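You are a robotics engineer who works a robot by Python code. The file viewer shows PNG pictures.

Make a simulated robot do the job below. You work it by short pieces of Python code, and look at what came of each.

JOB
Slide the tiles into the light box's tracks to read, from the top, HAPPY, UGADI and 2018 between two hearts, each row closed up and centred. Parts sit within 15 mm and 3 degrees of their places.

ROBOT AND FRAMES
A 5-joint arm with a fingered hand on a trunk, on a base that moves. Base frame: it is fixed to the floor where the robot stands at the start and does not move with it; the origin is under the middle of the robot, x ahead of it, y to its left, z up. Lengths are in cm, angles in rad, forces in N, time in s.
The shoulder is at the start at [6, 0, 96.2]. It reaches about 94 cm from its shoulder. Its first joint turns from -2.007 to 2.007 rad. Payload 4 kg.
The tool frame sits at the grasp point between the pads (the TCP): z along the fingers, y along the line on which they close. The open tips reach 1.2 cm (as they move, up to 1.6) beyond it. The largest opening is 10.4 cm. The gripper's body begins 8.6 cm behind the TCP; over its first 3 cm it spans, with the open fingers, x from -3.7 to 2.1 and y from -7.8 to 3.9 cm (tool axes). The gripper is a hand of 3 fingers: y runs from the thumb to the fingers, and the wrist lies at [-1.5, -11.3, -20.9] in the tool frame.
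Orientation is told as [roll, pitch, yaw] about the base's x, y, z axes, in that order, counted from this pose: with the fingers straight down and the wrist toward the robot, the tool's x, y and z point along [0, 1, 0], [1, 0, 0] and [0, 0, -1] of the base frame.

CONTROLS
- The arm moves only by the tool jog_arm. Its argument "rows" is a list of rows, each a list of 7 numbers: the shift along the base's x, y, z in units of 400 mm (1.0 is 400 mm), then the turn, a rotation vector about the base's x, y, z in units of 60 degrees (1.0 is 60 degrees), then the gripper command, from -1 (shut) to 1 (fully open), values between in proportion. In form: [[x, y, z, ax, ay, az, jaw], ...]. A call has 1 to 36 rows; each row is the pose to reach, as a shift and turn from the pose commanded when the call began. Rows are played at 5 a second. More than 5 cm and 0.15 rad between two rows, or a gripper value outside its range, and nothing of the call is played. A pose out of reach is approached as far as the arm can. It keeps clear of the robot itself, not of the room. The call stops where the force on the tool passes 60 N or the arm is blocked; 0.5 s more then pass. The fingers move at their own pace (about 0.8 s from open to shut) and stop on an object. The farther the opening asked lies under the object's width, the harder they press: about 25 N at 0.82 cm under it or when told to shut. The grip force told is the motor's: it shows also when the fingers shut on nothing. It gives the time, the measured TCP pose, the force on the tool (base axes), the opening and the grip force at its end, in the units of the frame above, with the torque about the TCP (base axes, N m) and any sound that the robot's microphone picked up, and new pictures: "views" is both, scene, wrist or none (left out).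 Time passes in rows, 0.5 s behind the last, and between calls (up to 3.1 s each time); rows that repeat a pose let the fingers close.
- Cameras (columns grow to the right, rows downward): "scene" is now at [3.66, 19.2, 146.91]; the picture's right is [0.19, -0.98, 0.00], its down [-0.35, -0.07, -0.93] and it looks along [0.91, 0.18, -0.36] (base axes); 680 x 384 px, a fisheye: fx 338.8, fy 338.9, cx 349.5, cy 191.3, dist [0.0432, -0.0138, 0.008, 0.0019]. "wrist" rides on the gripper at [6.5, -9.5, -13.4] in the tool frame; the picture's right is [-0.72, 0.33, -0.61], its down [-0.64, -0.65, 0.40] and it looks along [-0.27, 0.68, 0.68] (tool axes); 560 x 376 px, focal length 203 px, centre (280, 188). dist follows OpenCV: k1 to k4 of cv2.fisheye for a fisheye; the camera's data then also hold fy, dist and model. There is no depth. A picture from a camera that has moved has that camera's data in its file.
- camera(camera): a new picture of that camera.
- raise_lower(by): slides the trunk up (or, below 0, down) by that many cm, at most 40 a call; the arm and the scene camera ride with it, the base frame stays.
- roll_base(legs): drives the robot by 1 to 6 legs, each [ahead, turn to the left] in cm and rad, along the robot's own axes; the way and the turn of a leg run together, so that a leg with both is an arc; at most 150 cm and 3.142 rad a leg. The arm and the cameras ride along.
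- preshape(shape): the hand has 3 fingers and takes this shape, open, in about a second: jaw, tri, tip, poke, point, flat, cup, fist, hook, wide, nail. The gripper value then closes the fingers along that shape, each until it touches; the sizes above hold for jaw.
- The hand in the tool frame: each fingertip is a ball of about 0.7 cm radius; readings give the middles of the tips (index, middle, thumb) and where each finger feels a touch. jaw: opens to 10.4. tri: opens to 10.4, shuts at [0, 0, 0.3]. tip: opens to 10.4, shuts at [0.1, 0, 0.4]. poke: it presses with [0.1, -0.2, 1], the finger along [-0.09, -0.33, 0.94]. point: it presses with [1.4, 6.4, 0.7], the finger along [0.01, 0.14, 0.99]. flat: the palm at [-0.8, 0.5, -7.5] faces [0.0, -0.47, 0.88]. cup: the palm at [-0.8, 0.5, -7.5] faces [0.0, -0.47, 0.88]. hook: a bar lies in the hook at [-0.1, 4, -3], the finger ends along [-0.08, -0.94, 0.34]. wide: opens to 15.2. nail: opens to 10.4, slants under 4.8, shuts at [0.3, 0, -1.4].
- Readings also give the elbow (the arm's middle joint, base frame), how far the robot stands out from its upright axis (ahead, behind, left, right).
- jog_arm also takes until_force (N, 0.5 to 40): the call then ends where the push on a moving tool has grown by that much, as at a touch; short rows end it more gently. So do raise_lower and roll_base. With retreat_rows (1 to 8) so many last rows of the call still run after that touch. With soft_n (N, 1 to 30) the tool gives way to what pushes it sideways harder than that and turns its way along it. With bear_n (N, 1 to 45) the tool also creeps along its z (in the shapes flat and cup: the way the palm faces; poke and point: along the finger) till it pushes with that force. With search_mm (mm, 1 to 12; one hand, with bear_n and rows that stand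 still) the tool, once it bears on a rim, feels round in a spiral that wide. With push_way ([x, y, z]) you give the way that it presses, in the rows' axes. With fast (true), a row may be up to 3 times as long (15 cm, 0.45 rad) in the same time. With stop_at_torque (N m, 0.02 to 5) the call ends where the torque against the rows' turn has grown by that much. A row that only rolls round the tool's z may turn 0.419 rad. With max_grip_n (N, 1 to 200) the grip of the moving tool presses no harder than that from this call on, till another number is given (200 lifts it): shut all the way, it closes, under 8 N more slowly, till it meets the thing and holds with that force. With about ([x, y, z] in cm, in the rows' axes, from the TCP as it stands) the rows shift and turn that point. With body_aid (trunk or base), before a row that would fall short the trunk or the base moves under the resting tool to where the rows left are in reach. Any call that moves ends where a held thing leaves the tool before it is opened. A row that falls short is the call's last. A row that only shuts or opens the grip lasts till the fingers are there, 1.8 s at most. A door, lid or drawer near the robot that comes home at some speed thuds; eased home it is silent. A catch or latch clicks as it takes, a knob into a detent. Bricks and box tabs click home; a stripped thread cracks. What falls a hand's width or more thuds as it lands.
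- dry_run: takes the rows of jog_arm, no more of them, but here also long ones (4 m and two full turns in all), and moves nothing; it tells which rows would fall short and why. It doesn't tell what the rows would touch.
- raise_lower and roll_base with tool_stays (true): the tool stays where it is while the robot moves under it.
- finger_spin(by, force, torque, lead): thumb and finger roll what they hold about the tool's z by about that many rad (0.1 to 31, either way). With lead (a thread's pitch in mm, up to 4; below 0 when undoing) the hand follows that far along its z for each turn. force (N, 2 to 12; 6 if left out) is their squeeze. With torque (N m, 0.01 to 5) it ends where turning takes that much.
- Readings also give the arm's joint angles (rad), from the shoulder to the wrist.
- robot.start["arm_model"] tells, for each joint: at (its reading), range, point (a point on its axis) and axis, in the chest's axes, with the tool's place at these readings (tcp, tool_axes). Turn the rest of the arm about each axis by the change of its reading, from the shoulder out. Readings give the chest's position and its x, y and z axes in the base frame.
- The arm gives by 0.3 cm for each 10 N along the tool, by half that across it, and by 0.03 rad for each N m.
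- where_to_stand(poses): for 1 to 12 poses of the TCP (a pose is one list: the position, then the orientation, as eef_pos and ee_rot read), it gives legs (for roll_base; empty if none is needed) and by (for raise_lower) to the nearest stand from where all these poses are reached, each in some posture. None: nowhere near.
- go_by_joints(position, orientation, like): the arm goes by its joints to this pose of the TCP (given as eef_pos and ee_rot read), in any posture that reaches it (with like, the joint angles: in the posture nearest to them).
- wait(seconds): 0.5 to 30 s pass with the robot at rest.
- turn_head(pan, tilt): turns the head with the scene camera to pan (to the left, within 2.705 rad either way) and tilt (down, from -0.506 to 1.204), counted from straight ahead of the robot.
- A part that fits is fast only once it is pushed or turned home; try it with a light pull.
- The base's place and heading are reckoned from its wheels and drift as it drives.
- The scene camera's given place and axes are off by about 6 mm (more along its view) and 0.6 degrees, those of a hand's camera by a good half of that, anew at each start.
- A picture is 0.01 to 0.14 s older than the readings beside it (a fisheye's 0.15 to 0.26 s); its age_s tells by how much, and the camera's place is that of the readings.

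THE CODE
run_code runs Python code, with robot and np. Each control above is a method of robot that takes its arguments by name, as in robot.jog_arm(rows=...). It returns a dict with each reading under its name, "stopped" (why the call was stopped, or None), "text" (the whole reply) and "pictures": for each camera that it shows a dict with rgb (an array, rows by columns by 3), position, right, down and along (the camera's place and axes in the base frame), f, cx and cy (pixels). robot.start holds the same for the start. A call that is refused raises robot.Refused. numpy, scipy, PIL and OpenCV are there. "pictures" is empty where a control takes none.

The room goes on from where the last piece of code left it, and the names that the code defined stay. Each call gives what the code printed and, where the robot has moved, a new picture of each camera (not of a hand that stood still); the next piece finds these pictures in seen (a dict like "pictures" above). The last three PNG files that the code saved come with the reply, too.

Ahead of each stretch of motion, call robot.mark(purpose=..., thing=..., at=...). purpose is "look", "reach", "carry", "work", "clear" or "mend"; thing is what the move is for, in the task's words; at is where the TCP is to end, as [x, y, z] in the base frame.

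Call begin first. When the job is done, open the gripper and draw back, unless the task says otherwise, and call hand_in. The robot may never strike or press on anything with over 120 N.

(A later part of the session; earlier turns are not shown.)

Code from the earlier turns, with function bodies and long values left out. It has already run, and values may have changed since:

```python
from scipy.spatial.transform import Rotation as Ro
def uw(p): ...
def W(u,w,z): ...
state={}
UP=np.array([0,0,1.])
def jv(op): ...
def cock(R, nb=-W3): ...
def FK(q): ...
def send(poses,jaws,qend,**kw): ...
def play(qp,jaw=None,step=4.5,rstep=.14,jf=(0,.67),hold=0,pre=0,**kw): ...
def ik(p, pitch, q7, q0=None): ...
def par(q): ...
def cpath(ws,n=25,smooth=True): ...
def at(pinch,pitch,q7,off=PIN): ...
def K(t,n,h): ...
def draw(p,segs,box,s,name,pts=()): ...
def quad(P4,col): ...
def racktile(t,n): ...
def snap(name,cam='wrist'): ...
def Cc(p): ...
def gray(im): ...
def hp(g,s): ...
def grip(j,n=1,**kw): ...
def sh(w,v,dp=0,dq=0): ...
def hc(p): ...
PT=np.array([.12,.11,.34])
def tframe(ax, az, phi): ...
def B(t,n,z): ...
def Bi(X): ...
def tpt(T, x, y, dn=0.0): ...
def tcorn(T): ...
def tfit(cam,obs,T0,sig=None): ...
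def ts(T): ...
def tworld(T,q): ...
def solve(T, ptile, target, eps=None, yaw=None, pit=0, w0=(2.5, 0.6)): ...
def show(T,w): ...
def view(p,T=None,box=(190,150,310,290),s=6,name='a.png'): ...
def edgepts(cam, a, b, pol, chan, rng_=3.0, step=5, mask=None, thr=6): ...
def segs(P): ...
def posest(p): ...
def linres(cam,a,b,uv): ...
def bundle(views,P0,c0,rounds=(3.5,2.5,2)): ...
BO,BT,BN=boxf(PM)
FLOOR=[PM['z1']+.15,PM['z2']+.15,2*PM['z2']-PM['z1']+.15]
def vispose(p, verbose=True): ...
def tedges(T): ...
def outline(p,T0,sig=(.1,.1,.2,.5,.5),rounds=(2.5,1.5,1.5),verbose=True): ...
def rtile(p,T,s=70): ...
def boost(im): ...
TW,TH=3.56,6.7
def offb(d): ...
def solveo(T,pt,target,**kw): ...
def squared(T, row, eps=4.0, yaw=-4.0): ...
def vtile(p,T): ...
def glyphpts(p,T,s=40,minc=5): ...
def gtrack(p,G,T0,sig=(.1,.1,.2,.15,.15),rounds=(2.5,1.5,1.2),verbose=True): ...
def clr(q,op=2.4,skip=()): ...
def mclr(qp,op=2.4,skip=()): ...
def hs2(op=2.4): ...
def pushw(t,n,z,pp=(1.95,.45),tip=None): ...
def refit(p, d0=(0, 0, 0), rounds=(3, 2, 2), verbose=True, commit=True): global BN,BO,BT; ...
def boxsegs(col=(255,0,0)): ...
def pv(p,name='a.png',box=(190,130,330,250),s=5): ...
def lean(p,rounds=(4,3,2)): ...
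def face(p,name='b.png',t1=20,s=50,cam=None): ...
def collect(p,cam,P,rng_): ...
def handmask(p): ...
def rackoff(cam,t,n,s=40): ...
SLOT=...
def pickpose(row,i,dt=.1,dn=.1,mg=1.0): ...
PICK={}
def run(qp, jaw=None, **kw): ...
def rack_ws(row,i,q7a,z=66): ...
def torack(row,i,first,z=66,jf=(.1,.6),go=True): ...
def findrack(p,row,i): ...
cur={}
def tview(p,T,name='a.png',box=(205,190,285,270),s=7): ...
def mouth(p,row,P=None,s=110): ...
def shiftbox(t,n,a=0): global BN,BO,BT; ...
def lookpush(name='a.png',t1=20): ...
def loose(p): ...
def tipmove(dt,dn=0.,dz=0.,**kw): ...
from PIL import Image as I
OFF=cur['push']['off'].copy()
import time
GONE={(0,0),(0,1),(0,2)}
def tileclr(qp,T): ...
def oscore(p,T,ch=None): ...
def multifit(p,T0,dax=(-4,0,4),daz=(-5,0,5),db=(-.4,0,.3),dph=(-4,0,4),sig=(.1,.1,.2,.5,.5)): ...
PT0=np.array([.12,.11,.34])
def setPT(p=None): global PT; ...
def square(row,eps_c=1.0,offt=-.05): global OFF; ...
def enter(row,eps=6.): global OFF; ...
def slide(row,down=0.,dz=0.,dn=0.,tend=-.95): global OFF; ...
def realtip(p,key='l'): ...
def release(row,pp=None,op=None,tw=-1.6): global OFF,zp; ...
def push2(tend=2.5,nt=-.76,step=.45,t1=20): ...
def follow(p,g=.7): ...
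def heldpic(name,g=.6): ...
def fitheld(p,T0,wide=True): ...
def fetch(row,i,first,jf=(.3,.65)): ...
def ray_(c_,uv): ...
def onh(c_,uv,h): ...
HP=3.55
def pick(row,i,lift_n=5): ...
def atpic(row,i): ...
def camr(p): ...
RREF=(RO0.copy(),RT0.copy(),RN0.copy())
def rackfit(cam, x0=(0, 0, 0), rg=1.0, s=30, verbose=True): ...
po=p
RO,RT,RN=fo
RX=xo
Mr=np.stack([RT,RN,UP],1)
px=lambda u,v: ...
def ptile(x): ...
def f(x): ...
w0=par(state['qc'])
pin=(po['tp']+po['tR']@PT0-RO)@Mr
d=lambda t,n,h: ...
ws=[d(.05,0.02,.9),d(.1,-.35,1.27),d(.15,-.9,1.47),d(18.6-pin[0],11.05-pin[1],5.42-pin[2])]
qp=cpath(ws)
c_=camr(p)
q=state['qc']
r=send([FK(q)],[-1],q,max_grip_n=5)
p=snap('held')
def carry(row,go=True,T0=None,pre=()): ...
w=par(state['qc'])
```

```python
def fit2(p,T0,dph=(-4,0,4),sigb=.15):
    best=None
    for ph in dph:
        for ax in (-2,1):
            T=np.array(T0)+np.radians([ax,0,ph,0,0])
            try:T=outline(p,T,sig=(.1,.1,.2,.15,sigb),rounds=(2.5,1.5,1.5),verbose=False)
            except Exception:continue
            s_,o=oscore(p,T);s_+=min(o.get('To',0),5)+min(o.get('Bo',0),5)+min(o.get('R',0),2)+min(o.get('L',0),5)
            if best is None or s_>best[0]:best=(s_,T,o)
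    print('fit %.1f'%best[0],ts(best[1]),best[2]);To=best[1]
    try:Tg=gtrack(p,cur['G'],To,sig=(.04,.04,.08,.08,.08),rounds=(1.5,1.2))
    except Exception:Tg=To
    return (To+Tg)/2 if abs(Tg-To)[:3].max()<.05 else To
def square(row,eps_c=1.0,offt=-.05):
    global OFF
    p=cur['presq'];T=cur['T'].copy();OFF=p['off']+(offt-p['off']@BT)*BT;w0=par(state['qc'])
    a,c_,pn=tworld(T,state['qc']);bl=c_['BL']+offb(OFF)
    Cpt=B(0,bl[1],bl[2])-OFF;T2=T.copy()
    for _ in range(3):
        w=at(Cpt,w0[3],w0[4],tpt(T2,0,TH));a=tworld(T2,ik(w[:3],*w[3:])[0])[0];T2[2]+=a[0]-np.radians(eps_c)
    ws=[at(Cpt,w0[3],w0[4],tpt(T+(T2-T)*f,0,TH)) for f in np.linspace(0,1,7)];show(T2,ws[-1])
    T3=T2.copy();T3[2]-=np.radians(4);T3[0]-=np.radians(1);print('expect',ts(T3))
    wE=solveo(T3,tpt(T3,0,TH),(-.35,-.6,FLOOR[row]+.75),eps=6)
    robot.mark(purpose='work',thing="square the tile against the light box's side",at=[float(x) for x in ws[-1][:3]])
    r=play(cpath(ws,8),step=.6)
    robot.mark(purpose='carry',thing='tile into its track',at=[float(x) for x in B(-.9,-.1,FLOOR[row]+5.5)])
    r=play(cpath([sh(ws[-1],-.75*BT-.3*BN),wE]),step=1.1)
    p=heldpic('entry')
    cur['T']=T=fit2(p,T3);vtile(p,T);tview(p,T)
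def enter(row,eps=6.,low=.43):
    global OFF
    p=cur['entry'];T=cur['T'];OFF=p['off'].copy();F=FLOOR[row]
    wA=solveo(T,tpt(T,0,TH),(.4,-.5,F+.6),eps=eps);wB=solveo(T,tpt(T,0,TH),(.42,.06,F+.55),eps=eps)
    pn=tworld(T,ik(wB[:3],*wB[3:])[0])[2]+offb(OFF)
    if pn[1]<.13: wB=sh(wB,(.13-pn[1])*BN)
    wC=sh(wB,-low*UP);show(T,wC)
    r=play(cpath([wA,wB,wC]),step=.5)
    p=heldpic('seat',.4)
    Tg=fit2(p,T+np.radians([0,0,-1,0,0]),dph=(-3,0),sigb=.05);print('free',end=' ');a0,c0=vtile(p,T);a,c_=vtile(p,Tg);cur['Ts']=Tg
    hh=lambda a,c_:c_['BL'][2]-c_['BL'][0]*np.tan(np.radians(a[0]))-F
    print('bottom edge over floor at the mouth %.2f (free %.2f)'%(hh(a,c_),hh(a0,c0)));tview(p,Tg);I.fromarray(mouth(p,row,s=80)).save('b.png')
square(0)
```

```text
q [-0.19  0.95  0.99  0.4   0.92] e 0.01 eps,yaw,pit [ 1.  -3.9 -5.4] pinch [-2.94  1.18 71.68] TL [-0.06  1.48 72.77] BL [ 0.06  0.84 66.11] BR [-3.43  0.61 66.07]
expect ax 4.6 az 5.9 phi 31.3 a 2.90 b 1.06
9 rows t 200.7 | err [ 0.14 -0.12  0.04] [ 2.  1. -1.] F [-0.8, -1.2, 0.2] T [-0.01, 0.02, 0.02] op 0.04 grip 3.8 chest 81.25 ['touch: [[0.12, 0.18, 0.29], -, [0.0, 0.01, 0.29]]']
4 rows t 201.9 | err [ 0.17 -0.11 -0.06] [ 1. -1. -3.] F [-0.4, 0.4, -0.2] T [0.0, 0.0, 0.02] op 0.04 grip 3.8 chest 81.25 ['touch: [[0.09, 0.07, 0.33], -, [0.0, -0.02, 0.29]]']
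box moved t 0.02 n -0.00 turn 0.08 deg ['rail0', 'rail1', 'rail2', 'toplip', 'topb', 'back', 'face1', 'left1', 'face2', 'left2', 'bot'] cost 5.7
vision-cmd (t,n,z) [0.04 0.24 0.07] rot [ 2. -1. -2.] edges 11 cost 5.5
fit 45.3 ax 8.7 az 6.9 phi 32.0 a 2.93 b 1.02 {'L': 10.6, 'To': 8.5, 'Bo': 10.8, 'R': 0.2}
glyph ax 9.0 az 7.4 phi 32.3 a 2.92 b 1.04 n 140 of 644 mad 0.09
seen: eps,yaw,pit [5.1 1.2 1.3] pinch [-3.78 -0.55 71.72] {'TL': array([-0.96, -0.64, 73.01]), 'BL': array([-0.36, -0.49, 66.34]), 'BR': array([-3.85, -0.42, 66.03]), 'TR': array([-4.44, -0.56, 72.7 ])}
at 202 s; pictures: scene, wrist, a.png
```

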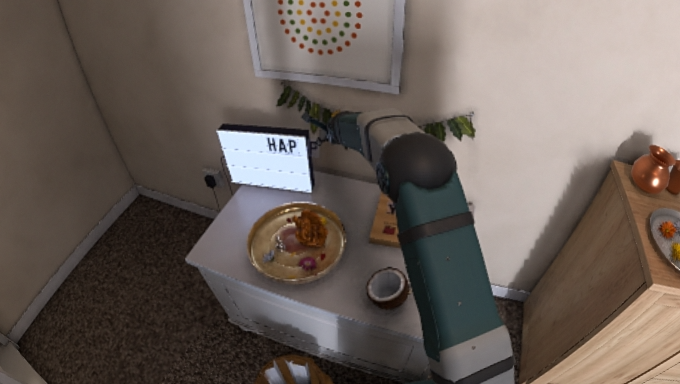

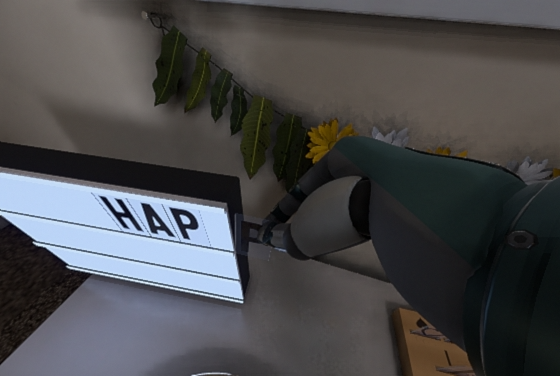

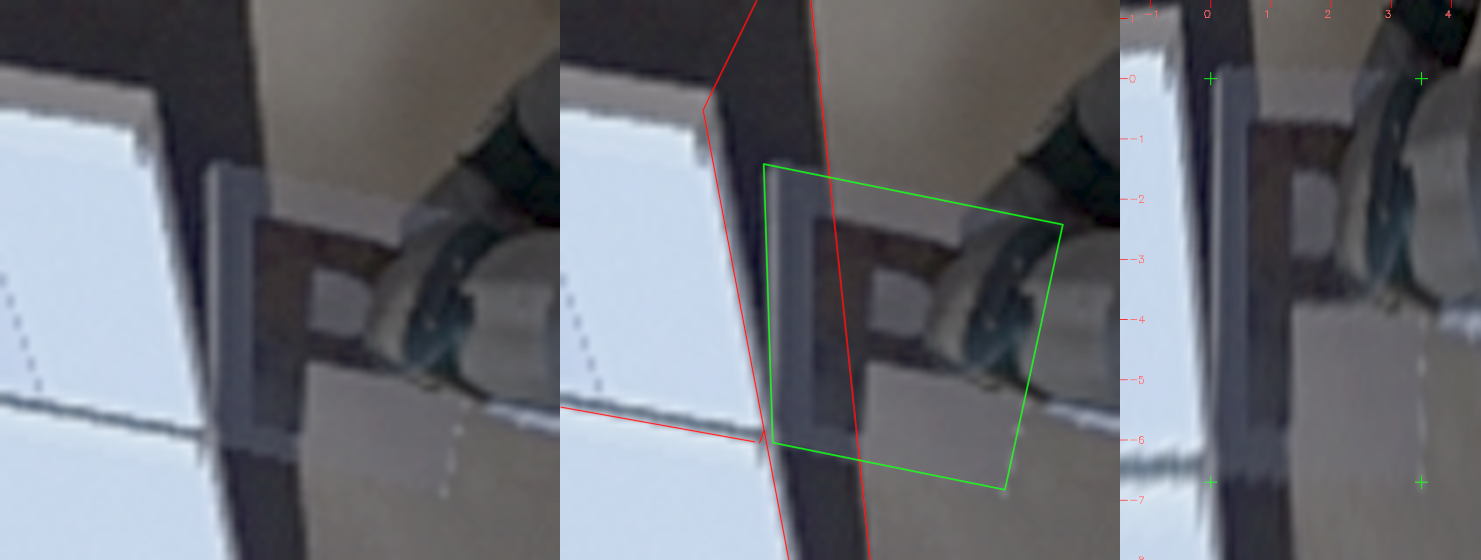

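```python
def enter(row,eps=6.,hb=.08):
    global OFF
    p=cur['entry'];T=cur['T'];OFF=p['off']-.1*BN-.08*UP;F=FLOOR[row]
    wA=solveo(T,tpt(T,0,TH),(.42,-.6,F+.6),eps=eps);wB=solveo(T,tpt(T,0,TH),(.44,.05,F+.55),eps=eps)
    pn=tworld(T,ik(wB[:3],*wB[3:])[0])[2]+offb(OFF)
    if pn[1]<.04: wB=sh(wB,(.04-pn[1])*BN)
    wC=sh(wB,-(.55-hb)*UP);show(T,wC)
    r=play(cpath([wA,wB,wC]),step=.5)
    p=heldpic('seat',.4)
    Tg=fit2(p,T+np.radians([0,0,-1,0,0]),dph=(-3,0),sigb=.05);print('free',end=' ');a0,c0=vtile(p,T);a,c_=vtile(p,Tg);cur['Ts']=Tg
    hh=lambda a,c_:c_['BL'][2]-c_['BL'][0]*np.tan(np.radians(a[0]))-F
    print('bottom edge over floor at the mouth %.2f (free %.2f)'%(hh(a,c_),hh(a0,c0)));tview(p,Tg);I.fromarray(mouth(p,row,s=80)).save('b.png')
enter(0)
```

```text
q [-0.19  0.88  1.18  0.19  0.91] e 0.01 eps,yaw,pit [ 6.   0.2 -0. ] pinch [-3.09 -0.07 71.14] TL [-0.29 -0.08 72.47] BL [ 0.41 -0.08 65.81] BR [-3.07 -0.07 65.44]
5 rows t 203.3 | err [ 0.14 -0.03  0.03] [-2. -0.  1.] F [-0.2, -0.7, -0.2] T [-0.01, -0.02, 0.0] op 0.04 grip 4.1 chest 81.25 ['touch: [[0.15, 0.02, 0.34], -, [0.14, -0.07, 0.28]]']
box moved t -0.00 n -0.04 turn 0.01 deg ['rail0', 'rail1', 'rail2', 'toplip', 'topb', 'back', 'face1', 'left1', 'face2', 'left2', 'bot'] cost 5.9
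vision-cmd (t,n,z) [0.04 0.2  0.09] rot [-3. -2.  1.] edges 11 cost 5.8
fit 37.9 ax 9.3 az 8.4 phi 33.0 a 2.94 b 1.01 {'L': 2.0, 'To': 8.8, 'Bo': 10.1, 'R': 3.0}
glyph ax 10.1 az 9.0 phi 31.5 a 2.90 b 1.01 n 126 of 644 mad 0.14
free seen: eps,yaw,pit [5.9 0.3 0.2] pinch [-3.05  0.14 71.23] {'TL': array([-0.24,  0.13, 72.56]), 'BL': array([ 0.45,  0.15, 65.9 ]), 'BR': array([-3.03,  0.16, 65.53]), 'TR': array([-3.72,  0.14, 72.2 ])}
seen: eps,yaw,pit [ 5.8  1.8 -0.7] pinch [-3.05  0.14 71.23] {'TL': array([-0.24,  0.07, 72.53]), 'BL': array([ 0.44, -0.02, 65.87]), 'BR': array([-3.04,  0.09, 65.51]), 'TR': array([-3.72,  0.17, 72.18])}
bottom edge over floor at the mouth 0.11 (free 0.13)
at 203 s; pictures: scene, wrist, a.png, b.png
```

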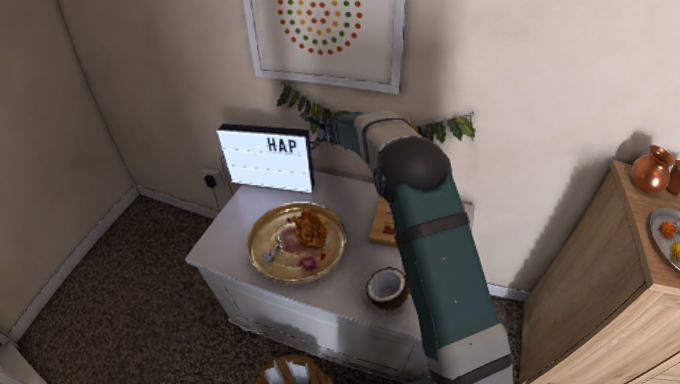

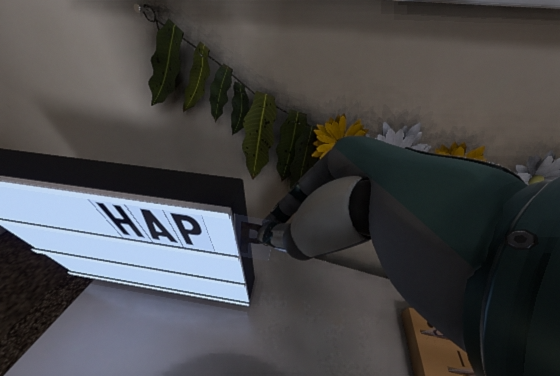

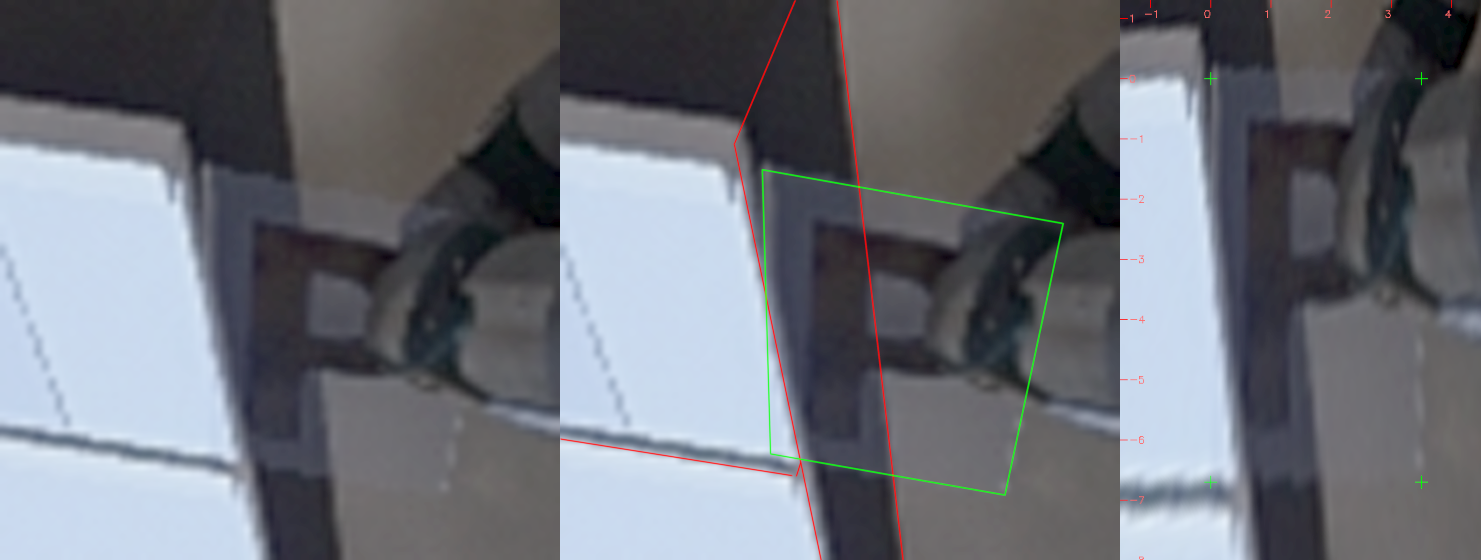

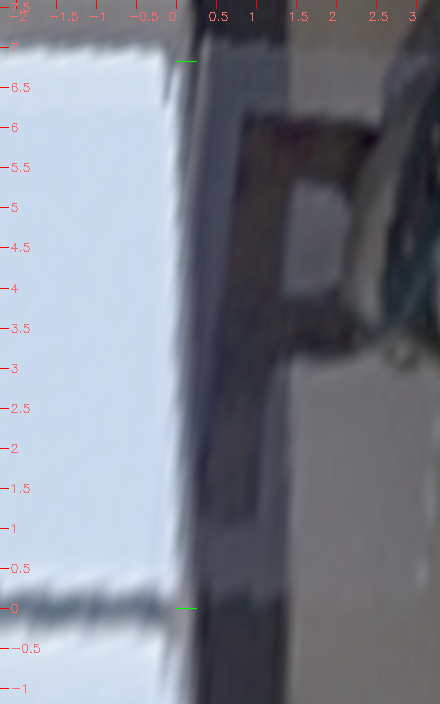

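```python
def slide(row,down=0.,dz=0.,dn=0.,tend=-.92):
    global OFF
    p=cur['seat'];T=cur['T'];OFF=p['off'].copy();F=FLOOR[row]+dz;ws=[]
    t0=(tworld(T,state['qc'])[2]+offb(OFF))[0]
    if abs(down)>.03 or abs(dn)>.03: ws.append(sh(par(state['qc']),-down*UP+dn*BN))
    for t,n,eps,g in [(t0+.5,.08+dn,5.3,.0),(-1.8,-.02+dn/2,3.2,.04),(tend,-.08,2.5,.05)]:
        e=np.radians(eps);z=F+g+(TH-T[4])/np.cos(e)+t*np.tan(e);ws.append(solveo(T,PT,(t,n,z),eps=eps))
    show(T,ws[-1])
    r=play(cpath(ws),step=.36,rstep=.03,until_force=2.5,hold=1)
    p=heldpic('in',.4)
    print('free',end=' ');vtile(p,T);tview(p,T);I.fromarray(mouth(p,row,s=80)).save('b.png')
slide(0,down=.08,dz=-.02)
```

```text
q [-0.22  0.92  1.07  0.28  0.84] e 0.01 eps,yaw,pit [2.5 4.3 0. ] pinch [-0.96 -0.27 71.29] TL [ 1.91 -0.49 72.44] BL [ 2.21 -0.49 65.75] BR [-1.28 -0.23 65.6 ]
9 rows t 205.3 | err [ 0.03 -0.07  0.15] [ 2. -1. -2.] F [0.1, -0.3, -0.1] T [-0.03, 0.04, 0.0] op 0.04 grip 3.6 chest 81.25 ['touch: [[0.05, 0.03, 0.38], -, [0.08, -0.07, 0.28]]']
box moved t -0.07 n 0.01 turn 0.09 deg ['rail0', 'rail1', 'rail2', 'toplip', 'topb', 'back', 'face1', 'left1', 'face2', 'left2', 'bot'] cost 4.5
vision-cmd (t,n,z) [-0.02  0.11  0.16] rot [ 2. -1. -2.] edges 11 cost 5.1
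free seen: eps,yaw,pit [ 2.6  4.2 -0. ] pinch [-0.92 -0.22 71.51] {'TL': array([ 1.95, -0.44, 72.67]), 'BL': array([ 2.26, -0.44, 65.98]), 'BR': array([-1.23, -0.18, 65.82]), 'TR': array([-1.54, -0.18, 72.51])}
at 205 s; pictures: scene, wrist, a.png, b.png
```

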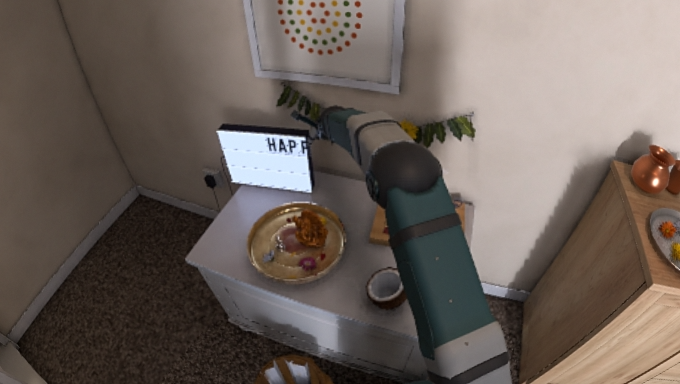

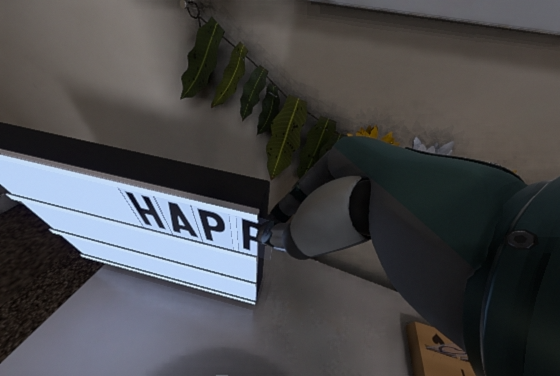

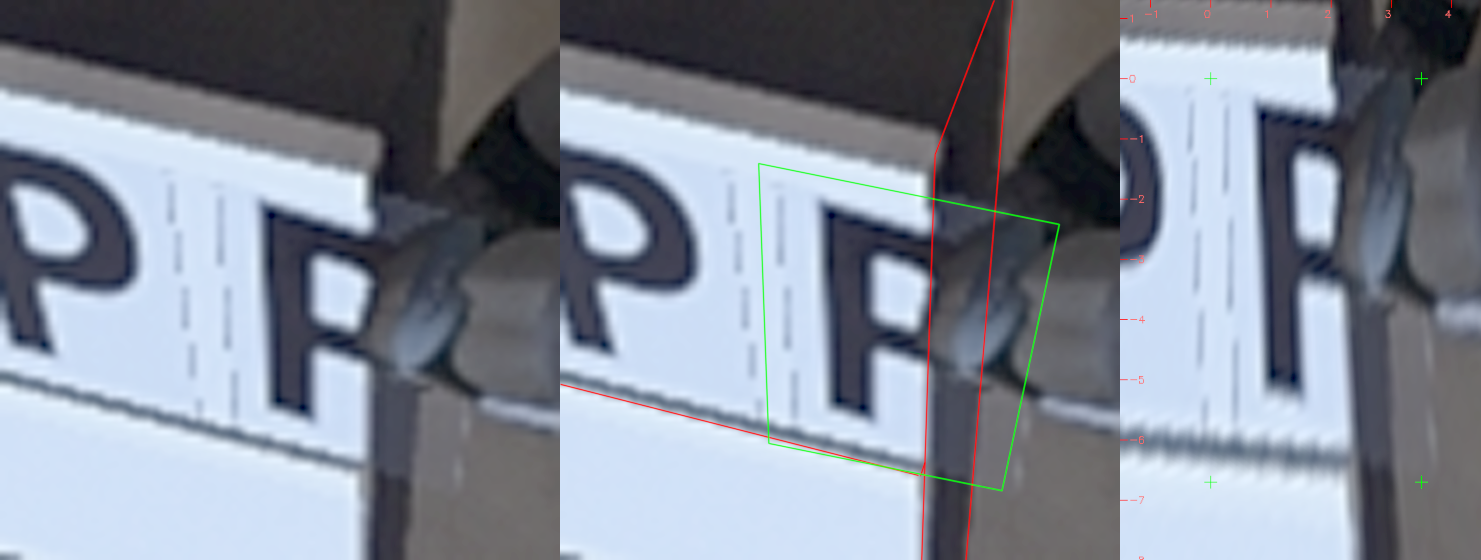

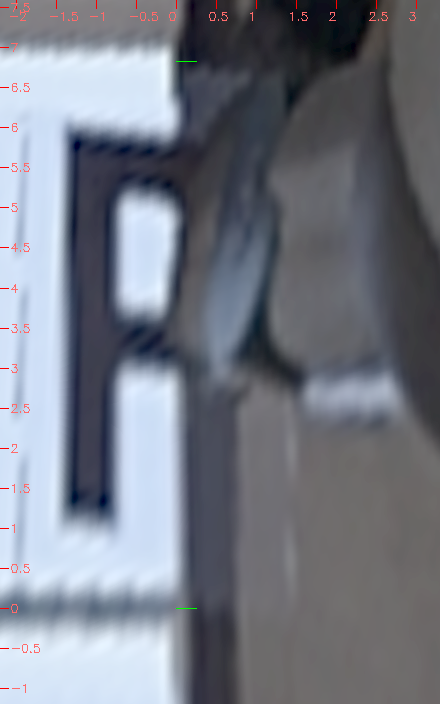

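```python
release(0,tw=-1.5)
```

```text
2 rows t 206.7 | err [ 0.04 -0.04  0.15] [ 2. -1. -1.] F [-0.5, -0.9, 0.2] T [-0.01, 0.02, -0.01] op 2.8 grip 0.1 chest 81.25 []
{'box': (1.7, 'i1'), 'wall': (2.1, 'i2'), 'idol': (4.3, 't2'), 'plate': (9.6, 'thumb'), 'table': (12.8, 'thumb'), 'coco': (18.5, 'wr')}
7 rows t 208.6 | err [0.16 0.11 0.12] [ 5. -3. -2.] F [-0.4, -0.4, 0.4] T [-0.01, 0.01, 0.0] op 8.78 grip 0.1 chest 81.25 []
11 rows t 211.0 | err [ 0.09 -0.03 -0.04] [ 6. -2. -2.] F [-1.1, 0.0, 0.1] T [0.03, -0.04, -0.05] op 8.78 grip 0.1 chest 81.25 ['touch: [[0.24, 5.51, 1.07], -, -]']
box moved t 0.03 n -0.22 turn -0.44 deg ['rail0', 'rail1', 'rail2', 'back', 'face0', 'left0', 'face1', 'left1', 'left2', 'bot'] cost 11.2
vision-cmd (t,n,z) [-0.09  0.14  0.06] rot [ 4. -3.  1.] edges 10 cost 16.6
tip seen [-0.69 -0.72 68.78] loose fit [-0.68 -0.59 68.71] [-0.17  5.02  0.41]
real tip [-0.81 -0.42 68.65]
at 211 s; pictures: scene, wrist, a.png
```

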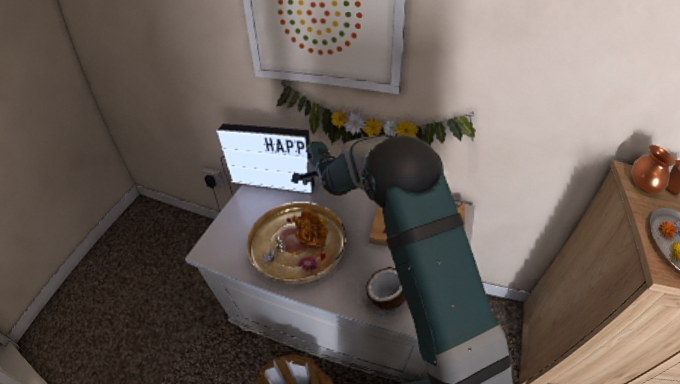

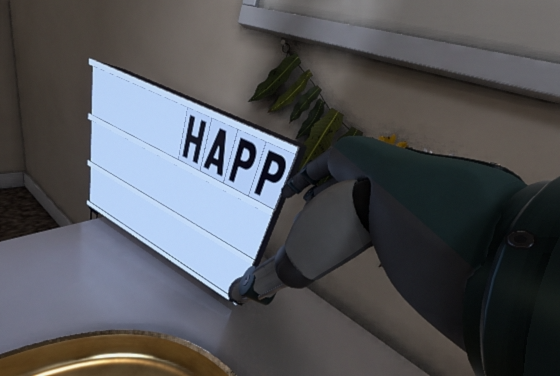

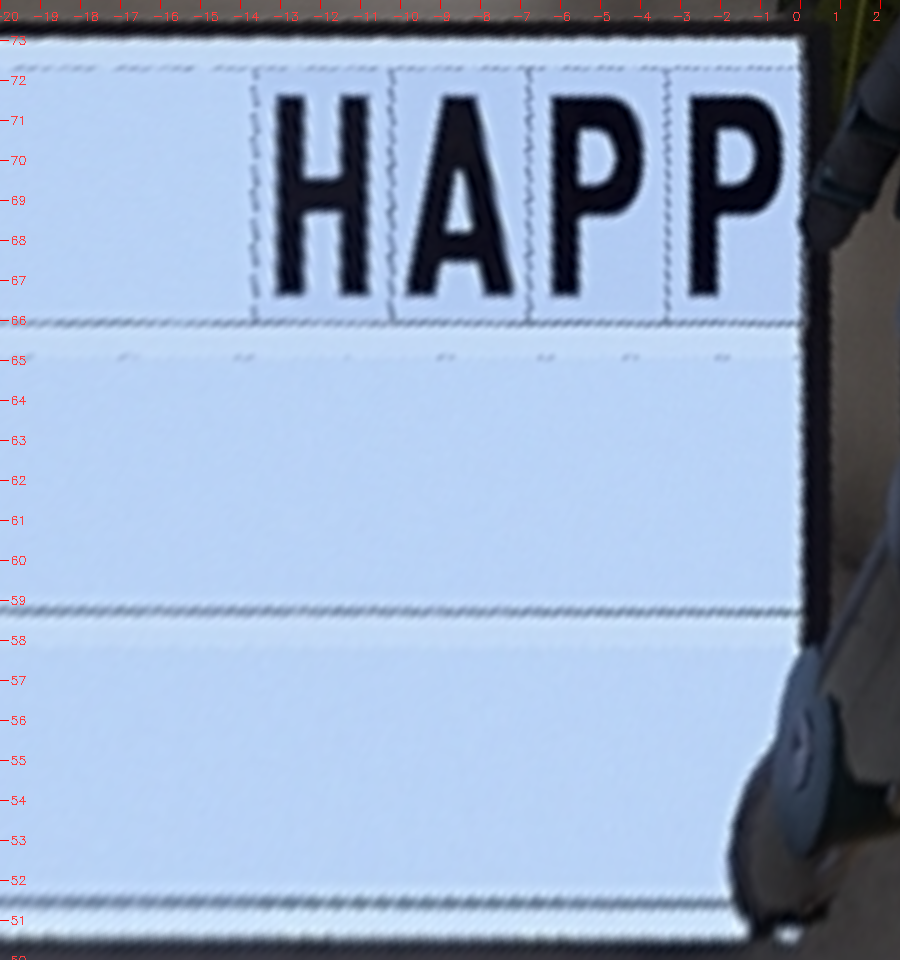

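```python
follow(cur['push'],.85);vispose(cur['push'])
p=cur['push'];free=np.array([-.02,5.1,.35]);rt=Bi(p['vp']+p['vR']@free);print(rt)
dn=-.79-rt[1]
ws=[tipmove(-.25,dn*.8,0),tipmove(-.1,dn,0),tipmove(.6,dn,0),tipmove(2.5-rt[0],dn,0)]
r=play(cpath(ws),step=.45,until_force=2.0)
lookpush();print('real tip',realtip(cur['push']))
```

```text
box moved t 0.03 n -0.22 turn -0.44 deg ['rail0', 'rail1', 'rail2', 'back', 'face0', 'left0', 'face1', 'left1', 'left2', 'bot'] cost 11.2
vision-cmd (t,n,z) [-0.03  0.07  0.01] rot [ 6. -2. -2.] edges 10 cost 11.3
[-0.7  -0.44 68.81]
11 rows t 214.4 | err [ 0.09 -0.06  0.16] [ 2. -1. -3.] F [-0.8, 0.3, 0.6] T [0.04, -0.02, 0.01] op 8.57 grip 0.0 chest 81.25 ['touch: [[-0.44, 5.45, 0.92], -, -]']
box moved t -0.10 n 0.07 turn 0.02 deg ['rail0', 'rail1', 'rail2', 'left0', 'left1', 'left2', 'bot'] cost 8.4
vision-cmd (t,n,z) [0.07 0.11 0.2 ] rot [ 3. -3. -2.] edges 7 cost 9.2
tip seen [ 2.63 -0.91 68.92] loose fit [ 2.66 -0.92 68.92] [0.06 4.91 0.38]
real tip [ 2.69 -0.94 68.93]
at 214 s; pictures: scene, wrist, a.png
```

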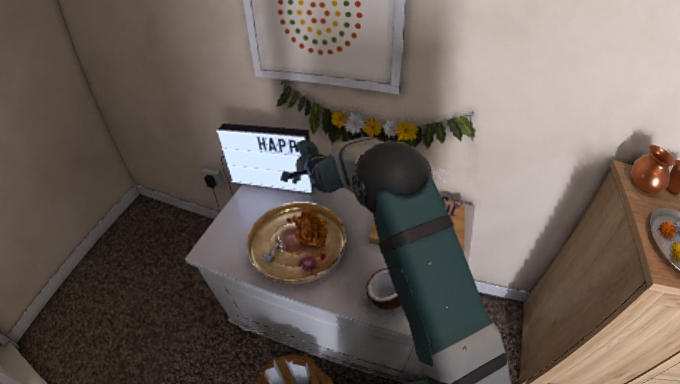

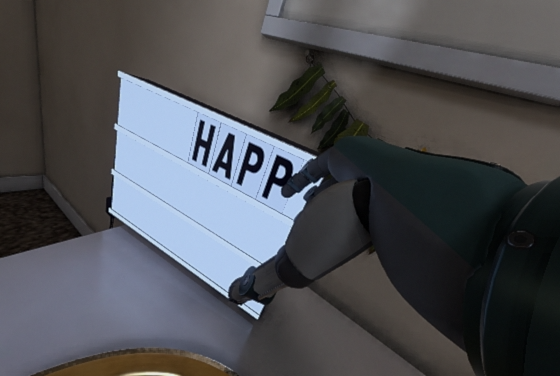

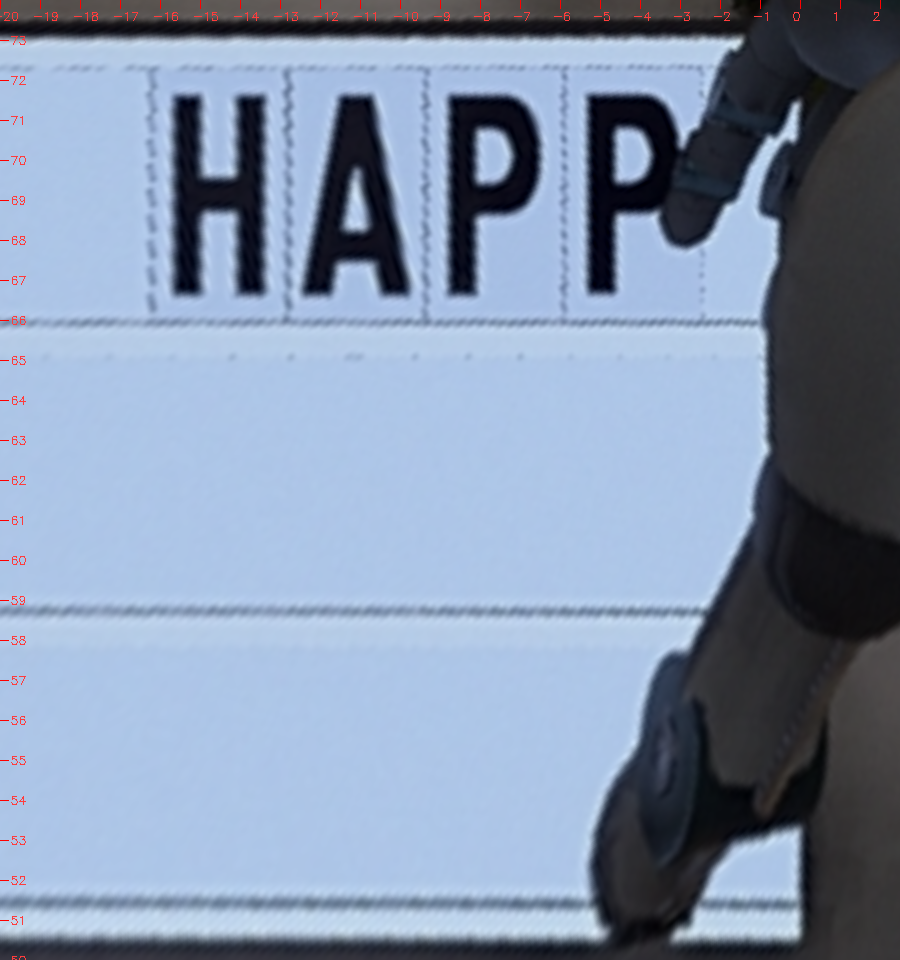

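```python
setPT()
def rframe(x):
    O0,T0,N0=RREF;piv=O0+13.4*T0+13.7*N0;Rm=Ro.from_rotvec(x[2]*UP).as_matrix();return piv+x[0]*T0+x[1]*N0+Rm@(O0-piv),Rm@T0,Rm@N0
def pickpose(row,i,mg=1.0):
    nm,tc,n0=SLOT[row][i];gp=K(tc+1.05,n0,HP);best=None
    for pitch in np.arange(3.0,3.56,.02):
        for q7 in np.arange(-2.95,-2.3,.04):
            w=at(gp,pitch,q7,PT0);q,e=ik(w[:3],*w[3:])
            if e>.05 or q[2]<.4:continue
            ck=cock(FK(q)[1],-RN);sc=ck[0]-.25*ck[3]
            if best is not None and sc>=best[0]:continue
            if min(clr(q,2.4)['wall'][0],clr(ik(w[:3]+3*UP,*w[3:])[0],2.4)['wall'][0])<mg:continue
            best=(sc,w,ck,q,clr(q)['wall'])
    return best
t0=time.time()
for rr in SLOT:
    for ii in range(len(SLOT[rr])):
        if (rr,ii) in GONE:continue
        PICK[rr,ii]=b_=pickpose(rr,ii);print(rr,ii,SLOT[rr][ii][0],b_[2].round(1),b_[3],b_[4],uw(b_[1]))
        if time.time()-t0>200:print('time');break
```

```text
0 4 Y [17.  16.4  4.3  7. ] [-0.03  1.37  0.43  1.73 -2.79] (2.7, 'wr') [27.35 30.95]
1 0 U [24.  23.6 -4.4  3.8] [ 0.26  1.12  0.89  1.37 -2.95] (1.0, 'wr') [10.45 35.71]
1 1 G [22.7 22.5 -2.5  4.2] [ 0.19  1.16  0.8   1.43 -2.91] (1.2, 'wr') [14.74 35.36]
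1 2 A [22.6 22.4  2.7  2.4] [ 0.13  1.19  0.75  1.46 -2.95] (1.9, 'wr') [19.02 35.  ]
1 3 D [23.  23.  -0.8  5.7] [ 0.05  1.28  0.58  1.54 -2.79] (1.1, 'wr') [23.32 34.66]
1 4 I [24.3 24.2  0.6  5.5] [-0.01  1.36  0.42  1.6  -2.75] (2.2, 'wr') [27.61 34.31]
2 0 heart [33.4 32.6 -6.5  3.3] [ 0.3   1.1   0.93  1.19 -2.95] (1.1, 'wr') [ 8.58 39.26]
2 1 2 [31.7 31.5 -3.3  2.4] [ 0.23  1.13  0.87  1.24 -2.95] (1.0, 'cam') [12.86 38.91]
2 2 0 [30.5 30.4 -1.9  2.4] [ 0.17  1.18  0.77  1.31 -2.91] (1.0, 'cam') [17.14 38.57]
2 3 1 [31.6 31.6 -0.7  2. ] [ 0.1   1.2   0.73  1.31 -2.87] (1.0, 'wr') [21.43 38.21]
2 4 8 [30.6 30.6 -1.   3. ] [ 0.04  1.32  0.49  1.45 -2.79] (1.0, 'wr') [25.72 37.87]
2 5 heart [32.8 32.8  1.4  1.4] [-0.02  1.36  0.42  1.44 -2.79] (1.4, 'cam') [30.   37.51]
at 214 s; pictures: none, as the robot has not moved
```

```python
print(robot.start['arm_model'])
def slotpt(x,row,i,dt,dn,h):
    O,T_,N_=rframe(x);nm,tc,n0=SLOT[row][i];return O+(tc+dt)*T_+(n0+dn)*N_+h*UP
def atpic(row,i):
    nm,tc,n0=SLOT[row][i]
    p=snap('at');x,_=rackfit(Cc(p),RX);cur['at']=p
    P_,R=FK(state['qc']);d=(P_+R@PT-slotpt(x,row,i,0,0,0))@np.stack([RT,RN,UP],1);cur['pin']=d
    print('pinch from slot middle',d,'read h %.2f'%(p['tp']+p['tR']@PT-RO)[2],p['tips'][0],p['tips'][2])
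    q_=[slotpt(x,row,i,a,0,h) for a,h in((-1.72,0),(1.72,0),(1.72,4.8),(-1.72,4.8))]
    I.fromarray(boost(np.hstack([draw(Cc(p),[],(215,180,315,280),5,None),draw(Cc(p),quad(q_,(0,255,0)),(215,180,315,280),5,None,[(P_+R@PT,(255,0,0))])]))).save('a.png')
def torack(row,i,first,z=66,jf=(.3,.65),go=True):
    global RO,RT,RN,RX
    setPT();ws,wg=rack_ws(row,i,first[-1][4],z);qp=cpath(first+ws);print(mclr(qp,3.))
    low=min([min((FK(q)[0]+FK(q)[1]@np.array(t))[2] for t in([0,2,.4],[0,-2,.4])) for q in qp if uw(FK(q)[0])[0]<34]);print('lowest tip over the rack %.1f'%low)
    if not go:return
    robot.mark(purpose='reach',thing='tile '+SLOT[row][i][0],at=[float(x) for x in wg[:3]])
    r=run(qp,jv(2.5),jf=jf)
    assert not r['stopped']
    p=snap('pre');x,_=rackfit(Cc(p),RX);xr,fr=rackfit(camr(p),RX)
    assert np.linalg.norm(slotpt(x,row,i,0,0,0)-slotpt(RX,row,i,0,0,0))<.7
    RX=(RX+xr)/2;RO,RT,RN=rframe(RX)
    dz=(p['tp']-FK(p['qc'])[0])[2]
    wg=at(slotpt(x,row,i,1.03,-.05,HP-dz*.7),wg[3],wg[4],PT)
    r=play(cpath([wg]),step=1.3);assert not r.get('touch')
    atpic(row,i)
def pick(row,i,gn=5):
    nm,tc,n0=SLOT[row][i];GONE.add((row,i))
    q=state['qc'];r=send([FK(q)],[-1],q,max_grip_n=gn)
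    t=r.get('touch');print(r['fingertips']);assert t and t[0] and t[2]
    ck=cock(FK(q)[1],-RN);cur['phi0']=ck[3];print('cock',ck.round(1))
    w=par(q);robot.mark(purpose='carry',thing='tile '+nm,at=[float(x) for x in B(-.9,-.1,FLOOR[row]+5.5)])
    ws=[sh(w,1.0*UP-.05*RN),sh(w,1.65*UP-.3*RN),sh(w,2.15*UP-.65*RN),sh(w,2.65*UP-1.5*RN),sh(w,3.9*UP-2.7*RN)]
    r=play(cpath(ws),step=.8);p=snap('held');cur['held']=p;print(r['fingertips'])
    I.fromarray(boost(draw(hc(p),[],(205,185,295,270),6,None))).save('b.png')
    x,_=rackfit(camr(p),RX);t=r.get('touch');return bool(t and t[0] and t[2]) and np.linalg.norm((x-RX)*[1,1,15])<.35
follow(cur['push'],.5)
torack(0,4,[tipmove(-.3,-.9,0),np.r_[B(-8,-2.5,64.5),2.55,.25]])
```

```text
{'at': [1.21684, 0.47368, 0.0, 2.16787, 0.0, -0.14556, -0.01379], 'range': [[-1.95477, 1.95477], [-0.31416, 2.70526], [0.0, 0.0], [0.03491, 2.56563], [0.0, 0.0], [-2.00713, 2.00713], [-3.00197, 3.00197]], 'point': [[6.0, 0.0, -9.99], [6.0, 0.0, 0.01], [7.61, -4.35, 9.07], [12.52, -17.63, 28.5], [15.54, -25.81, 20.34], [19.55, -36.66, -0.82], [21.01, -40.61, -6.41]], 'axis': [[0.0, 0.0, -1.0], [0.938, 0.3466, 0.0], [0.0, 0.0, 0.0], [0.938, 0.3466, 0.0], [0.0, 0.0, 0.0], [0.938, 0.3466, 0.0], [0.2085, -0.5645, -0.7987]], 'slides': [False, False, False, False, False, False, False], 'tcp': [24.84, -46.78, -21.76], 'tool_axes': [[0.9341, 0.3569, -0.0084], [0.3569, -0.9341, -0.0001], [-0.0078, -0.0029, -1.0]]}
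box moved t -0.10 n 0.07 turn 0.02 deg ['rail0', 'rail1', 'rail2', 'left0', 'left1', 'left2', 'bot'] cost 8.4
{'box': (1.8, 'i2'), 'wall': (3.1, 'wr'), 'idol': (4.1, 'i3'), 'plate': (10.0, 'thumb'), 'table': (9.5, 'thumb'), 'coco': (14.0, 'i2')}
lowest tip over the rack 59.9
34 rows t 221.6 | err [ 0.08 -0.04 -0.06] [-3.  0. -7.] F [0.5, 0.0, 0.2] T [-0.03, 0.01, 0.0] op 2.44 grip 0.2 chest 81.25 []
rack at t 0.59 n -1.41 turn 5.65 deg, 11 labels, rms 0.02
rack at t 0.51 n -1.44 turn 5.30 deg, 11 labels, rms 0.02
4 rows t 222.8 | err [-0.11 -0.02 -0.02] [-3.  0. -7.] F [0.9, -0.3, -1.0] T [0.03, -0.02, 0.01] op 2.44 grip 0.0 chest 81.25 []
rack at t 0.60 n -1.30 turn 5.66 deg, 10 labels, rms 0.05
pinch from slot middle [ 1.03 -0.16  3.59] read h 3.57 [0.08 1.95 0.49] [ 0.07 -2.1   0.29]
at 223 s; pictures: scene, wrist, a.png
```

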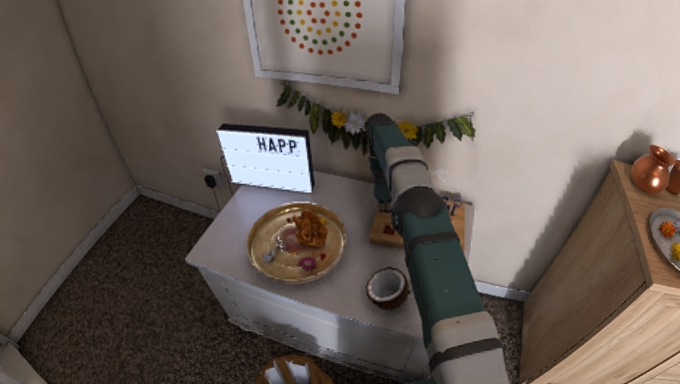

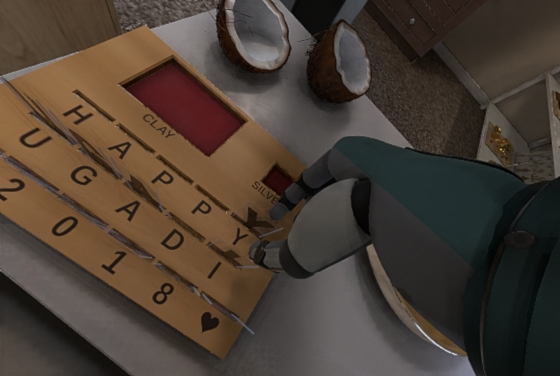

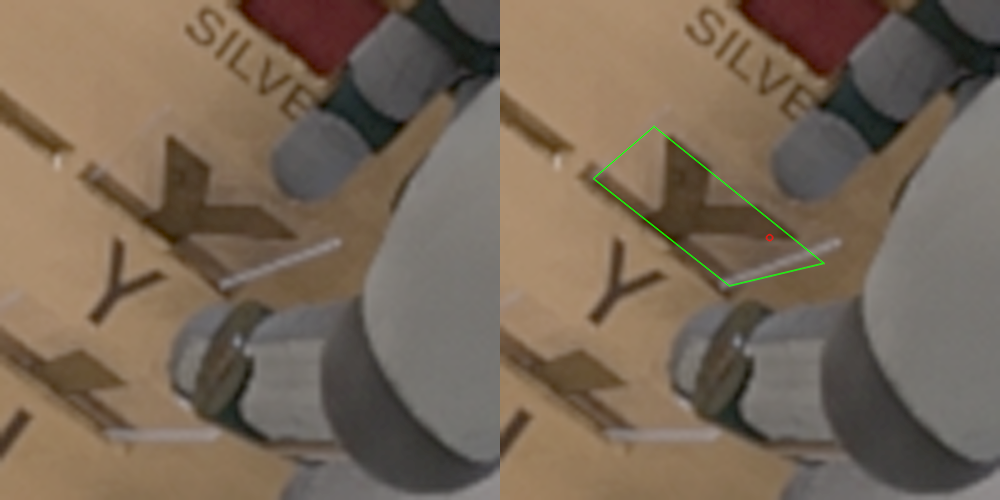

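```python
ok=pick(0,4);print(ok)
if ok:carry(0)
```

```text
1 rows t 224.5 | err [-0.13 -0.02 -0.05] [-3.  0. -7.] F [-0.6, 0.6, 0.1] T [0.04, 0.06, -0.04] op 0.0 grip 5.2 chest 81.25 ['mean force: [-0.14, 0.19, 0.03]', 'touch: [[0.18, 0.01, 0.64], -, [0.02, -0.3, 0.02]]']
[[0.14, 0.43, 0.46], [-0.91, -0.4, -5.07], [0.05, -0.92, 0.22]]
cock [17.  16.4  4.4  7. ]
8 rows t 226.5 | err [ 0.1  -0.07  0.11] [-2.  0. -4.] F [-0.3, -0.5, -0.5] T [0.0, 0.02, 0.0] op 0.0 grip 5.1 chest 81.25 ['touch: [[0.12, -0.21, 0.37], -, [0.09, -0.23, 0.36]]']
[[0.18, 0.28, 0.41], [-0.93, -0.3, -5.71], [-0.03, -0.74, 0.31]]
rack at t 0.47 n -1.38 turn 5.37 deg, 10 labels, rms 0.02
True
{'box': (5.3, 'thumb'), 'wall': (1.4, 'i3'), 'idol': (5.2, 'i3'), 'plate': (12.3, 'i2'), 'table': (9.7, 'thumb'), 'coco': (12.5, 'i2')}
tile lowest 56.0 to other tiles (3.19, (1, 4, 0)) max t -1.09
34 rows t 233.7 | err [-0.02  0.02  0.08] [1. 1. 1.] F [0.7, 0.7, 0.1] T [0.0, -0.01, -0.01] op 0.0 grip 3.9 chest 81.25 ['touch: [[0.1, -0.15, 0.42], -, [0.14, -0.23, 0.44]]']
box moved t 0.06 n -0.01 turn 0.00 deg ['rail0', 'rail1', 'rail2', 'toplip', 'topb', 'back', 'face0', 'face1', 'face2', 'left2', 'bot'] cost 8.0
vision-cmd (t,n,z) [-0.04  0.07  0.15] rot [ 0.  1. -0.] edges 11 cost 7.8
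fit 49.2 ax 8.0 az 4.2 phi 10.4 a 2.91 b 1.27 {'L': 12.8, 'To': 7.7, 'Bo': 9.7, 'R': 2.0}
seen: eps,yaw,pit [25.4 -5.4 -0.6] pinch [-6.29  1.04 70.08] {'TL': array([-4.22,  1.33, 72.47]), 'BL': array([-1.35,  1.25, 66.42]), 'BR': array([-4.5 ,  0.92, 64.92]), 'TR': array([-7.37,  0.99, 70.98])}
at 234 s; pictures: scene, wrist, b.png, a.png
```

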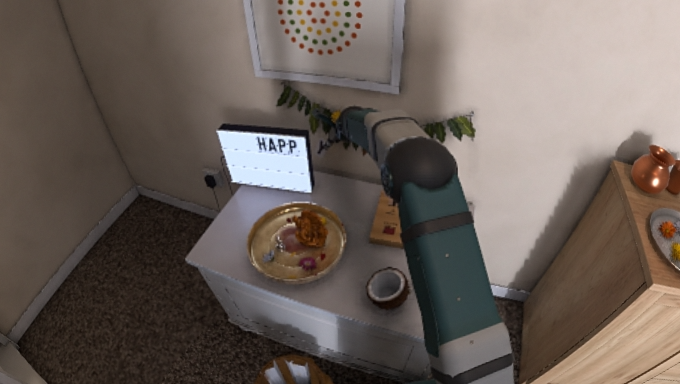

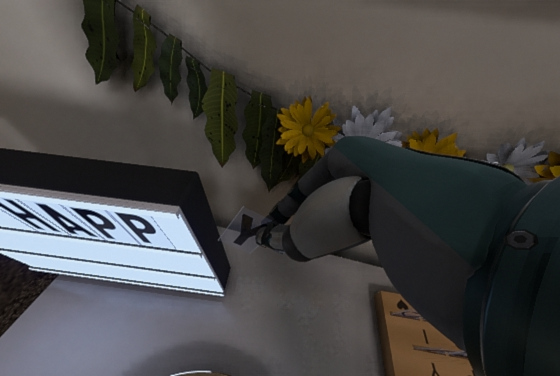

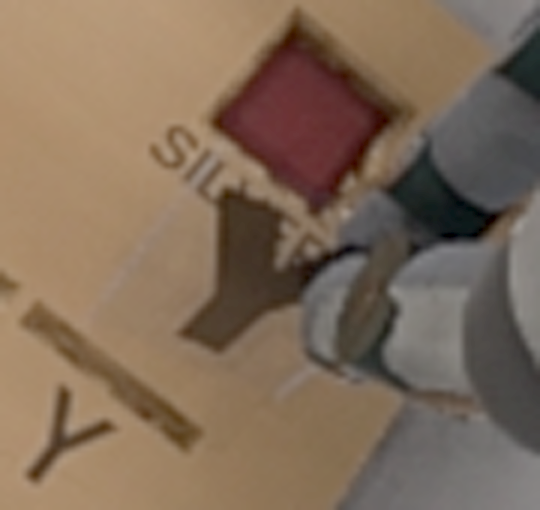

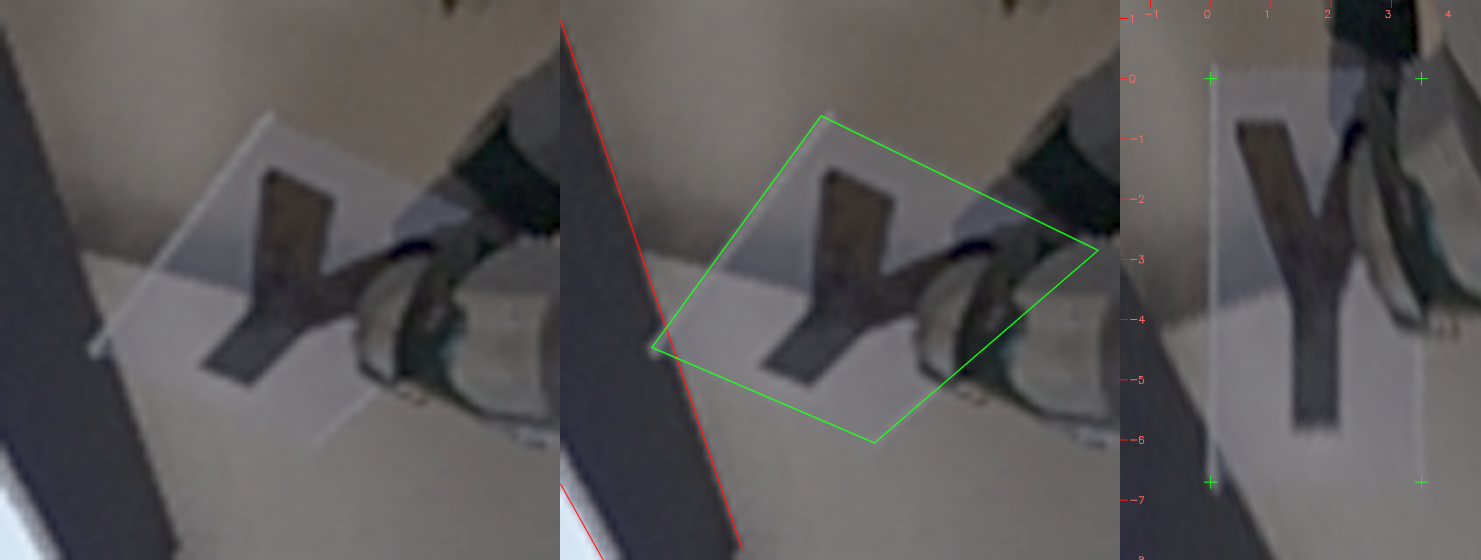

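```python
square(0)
```

```text
q [-0.19  0.95  0.98  0.4   0.92] e 0.01 eps,yaw,pit [ 1.  -2.7 -2.8] pinch [-2.94  1.32 71.64] TL [-0.06  1.52 72.96] BL [ 0.06  1.19 66.27] BR [-3.44  1.02 66.22]
expect ax 7.0 az 4.2 phi 30.8 a 2.91 b 1.27
9 rows t 235.9 | err [-0.04 -0.01  0.11] [ 2.  4. -1.] F [-1.0, -1.9, 0.8] T [-0.03, -0.03, 0.02] op 0.0 grip 4.4 chest 81.25 ['touch: [[0.14, -0.19, 0.37], -, [0.11, -0.19, 0.33]]']
4 rows t 237.1 | err [ 0.17 -0.    0.02] [ 1.  2. -1.] F [0.3, 0.1, -0.6] T [-0.01, -0.03, -0.01] op 0.0 grip 3.6 chest 81.25 ['touch: [[0.11, -0.07, 0.38], -, [0.12, -0.21, 0.48]]']
box moved t 0.04 n -0.11 turn 0.00 deg ['rail0', 'rail1', 'rail2', 'toplip', 'topb', 'back', 'face1', 'left1', 'face2', 'left2', 'bot'] cost 5.7
vision-cmd (t,n,z) [0.06 0.21 0.1 ] rot [ 0. -0. -1.] edges 11 cost 5.9
fit 45.6 ax 8.6 az 4.4 phi 31.3 a 3.00 b 1.31 {'L': 8.3, 'To': 9.1, 'Bo': 10.4, 'R': 1.4}
glyph ax 8.1 az 4.3 phi 30.4 a 2.96 b 1.27 n 108 of 610 mad 0.11
seen: eps,yaw,pit [ 5.9 -1.4  0.6] pinch [-3.71 -0.53 71.51] {'TL': array([-0.88, -0.47, 73.1 ]), 'BL': array([-0.19, -0.4 , 66.43]), 'BR': array([-3.67, -0.48, 66.07]), 'TR': array([-4.36, -0.55, 72.74])}
at 237 s; pictures: scene, wrist, a.png
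```

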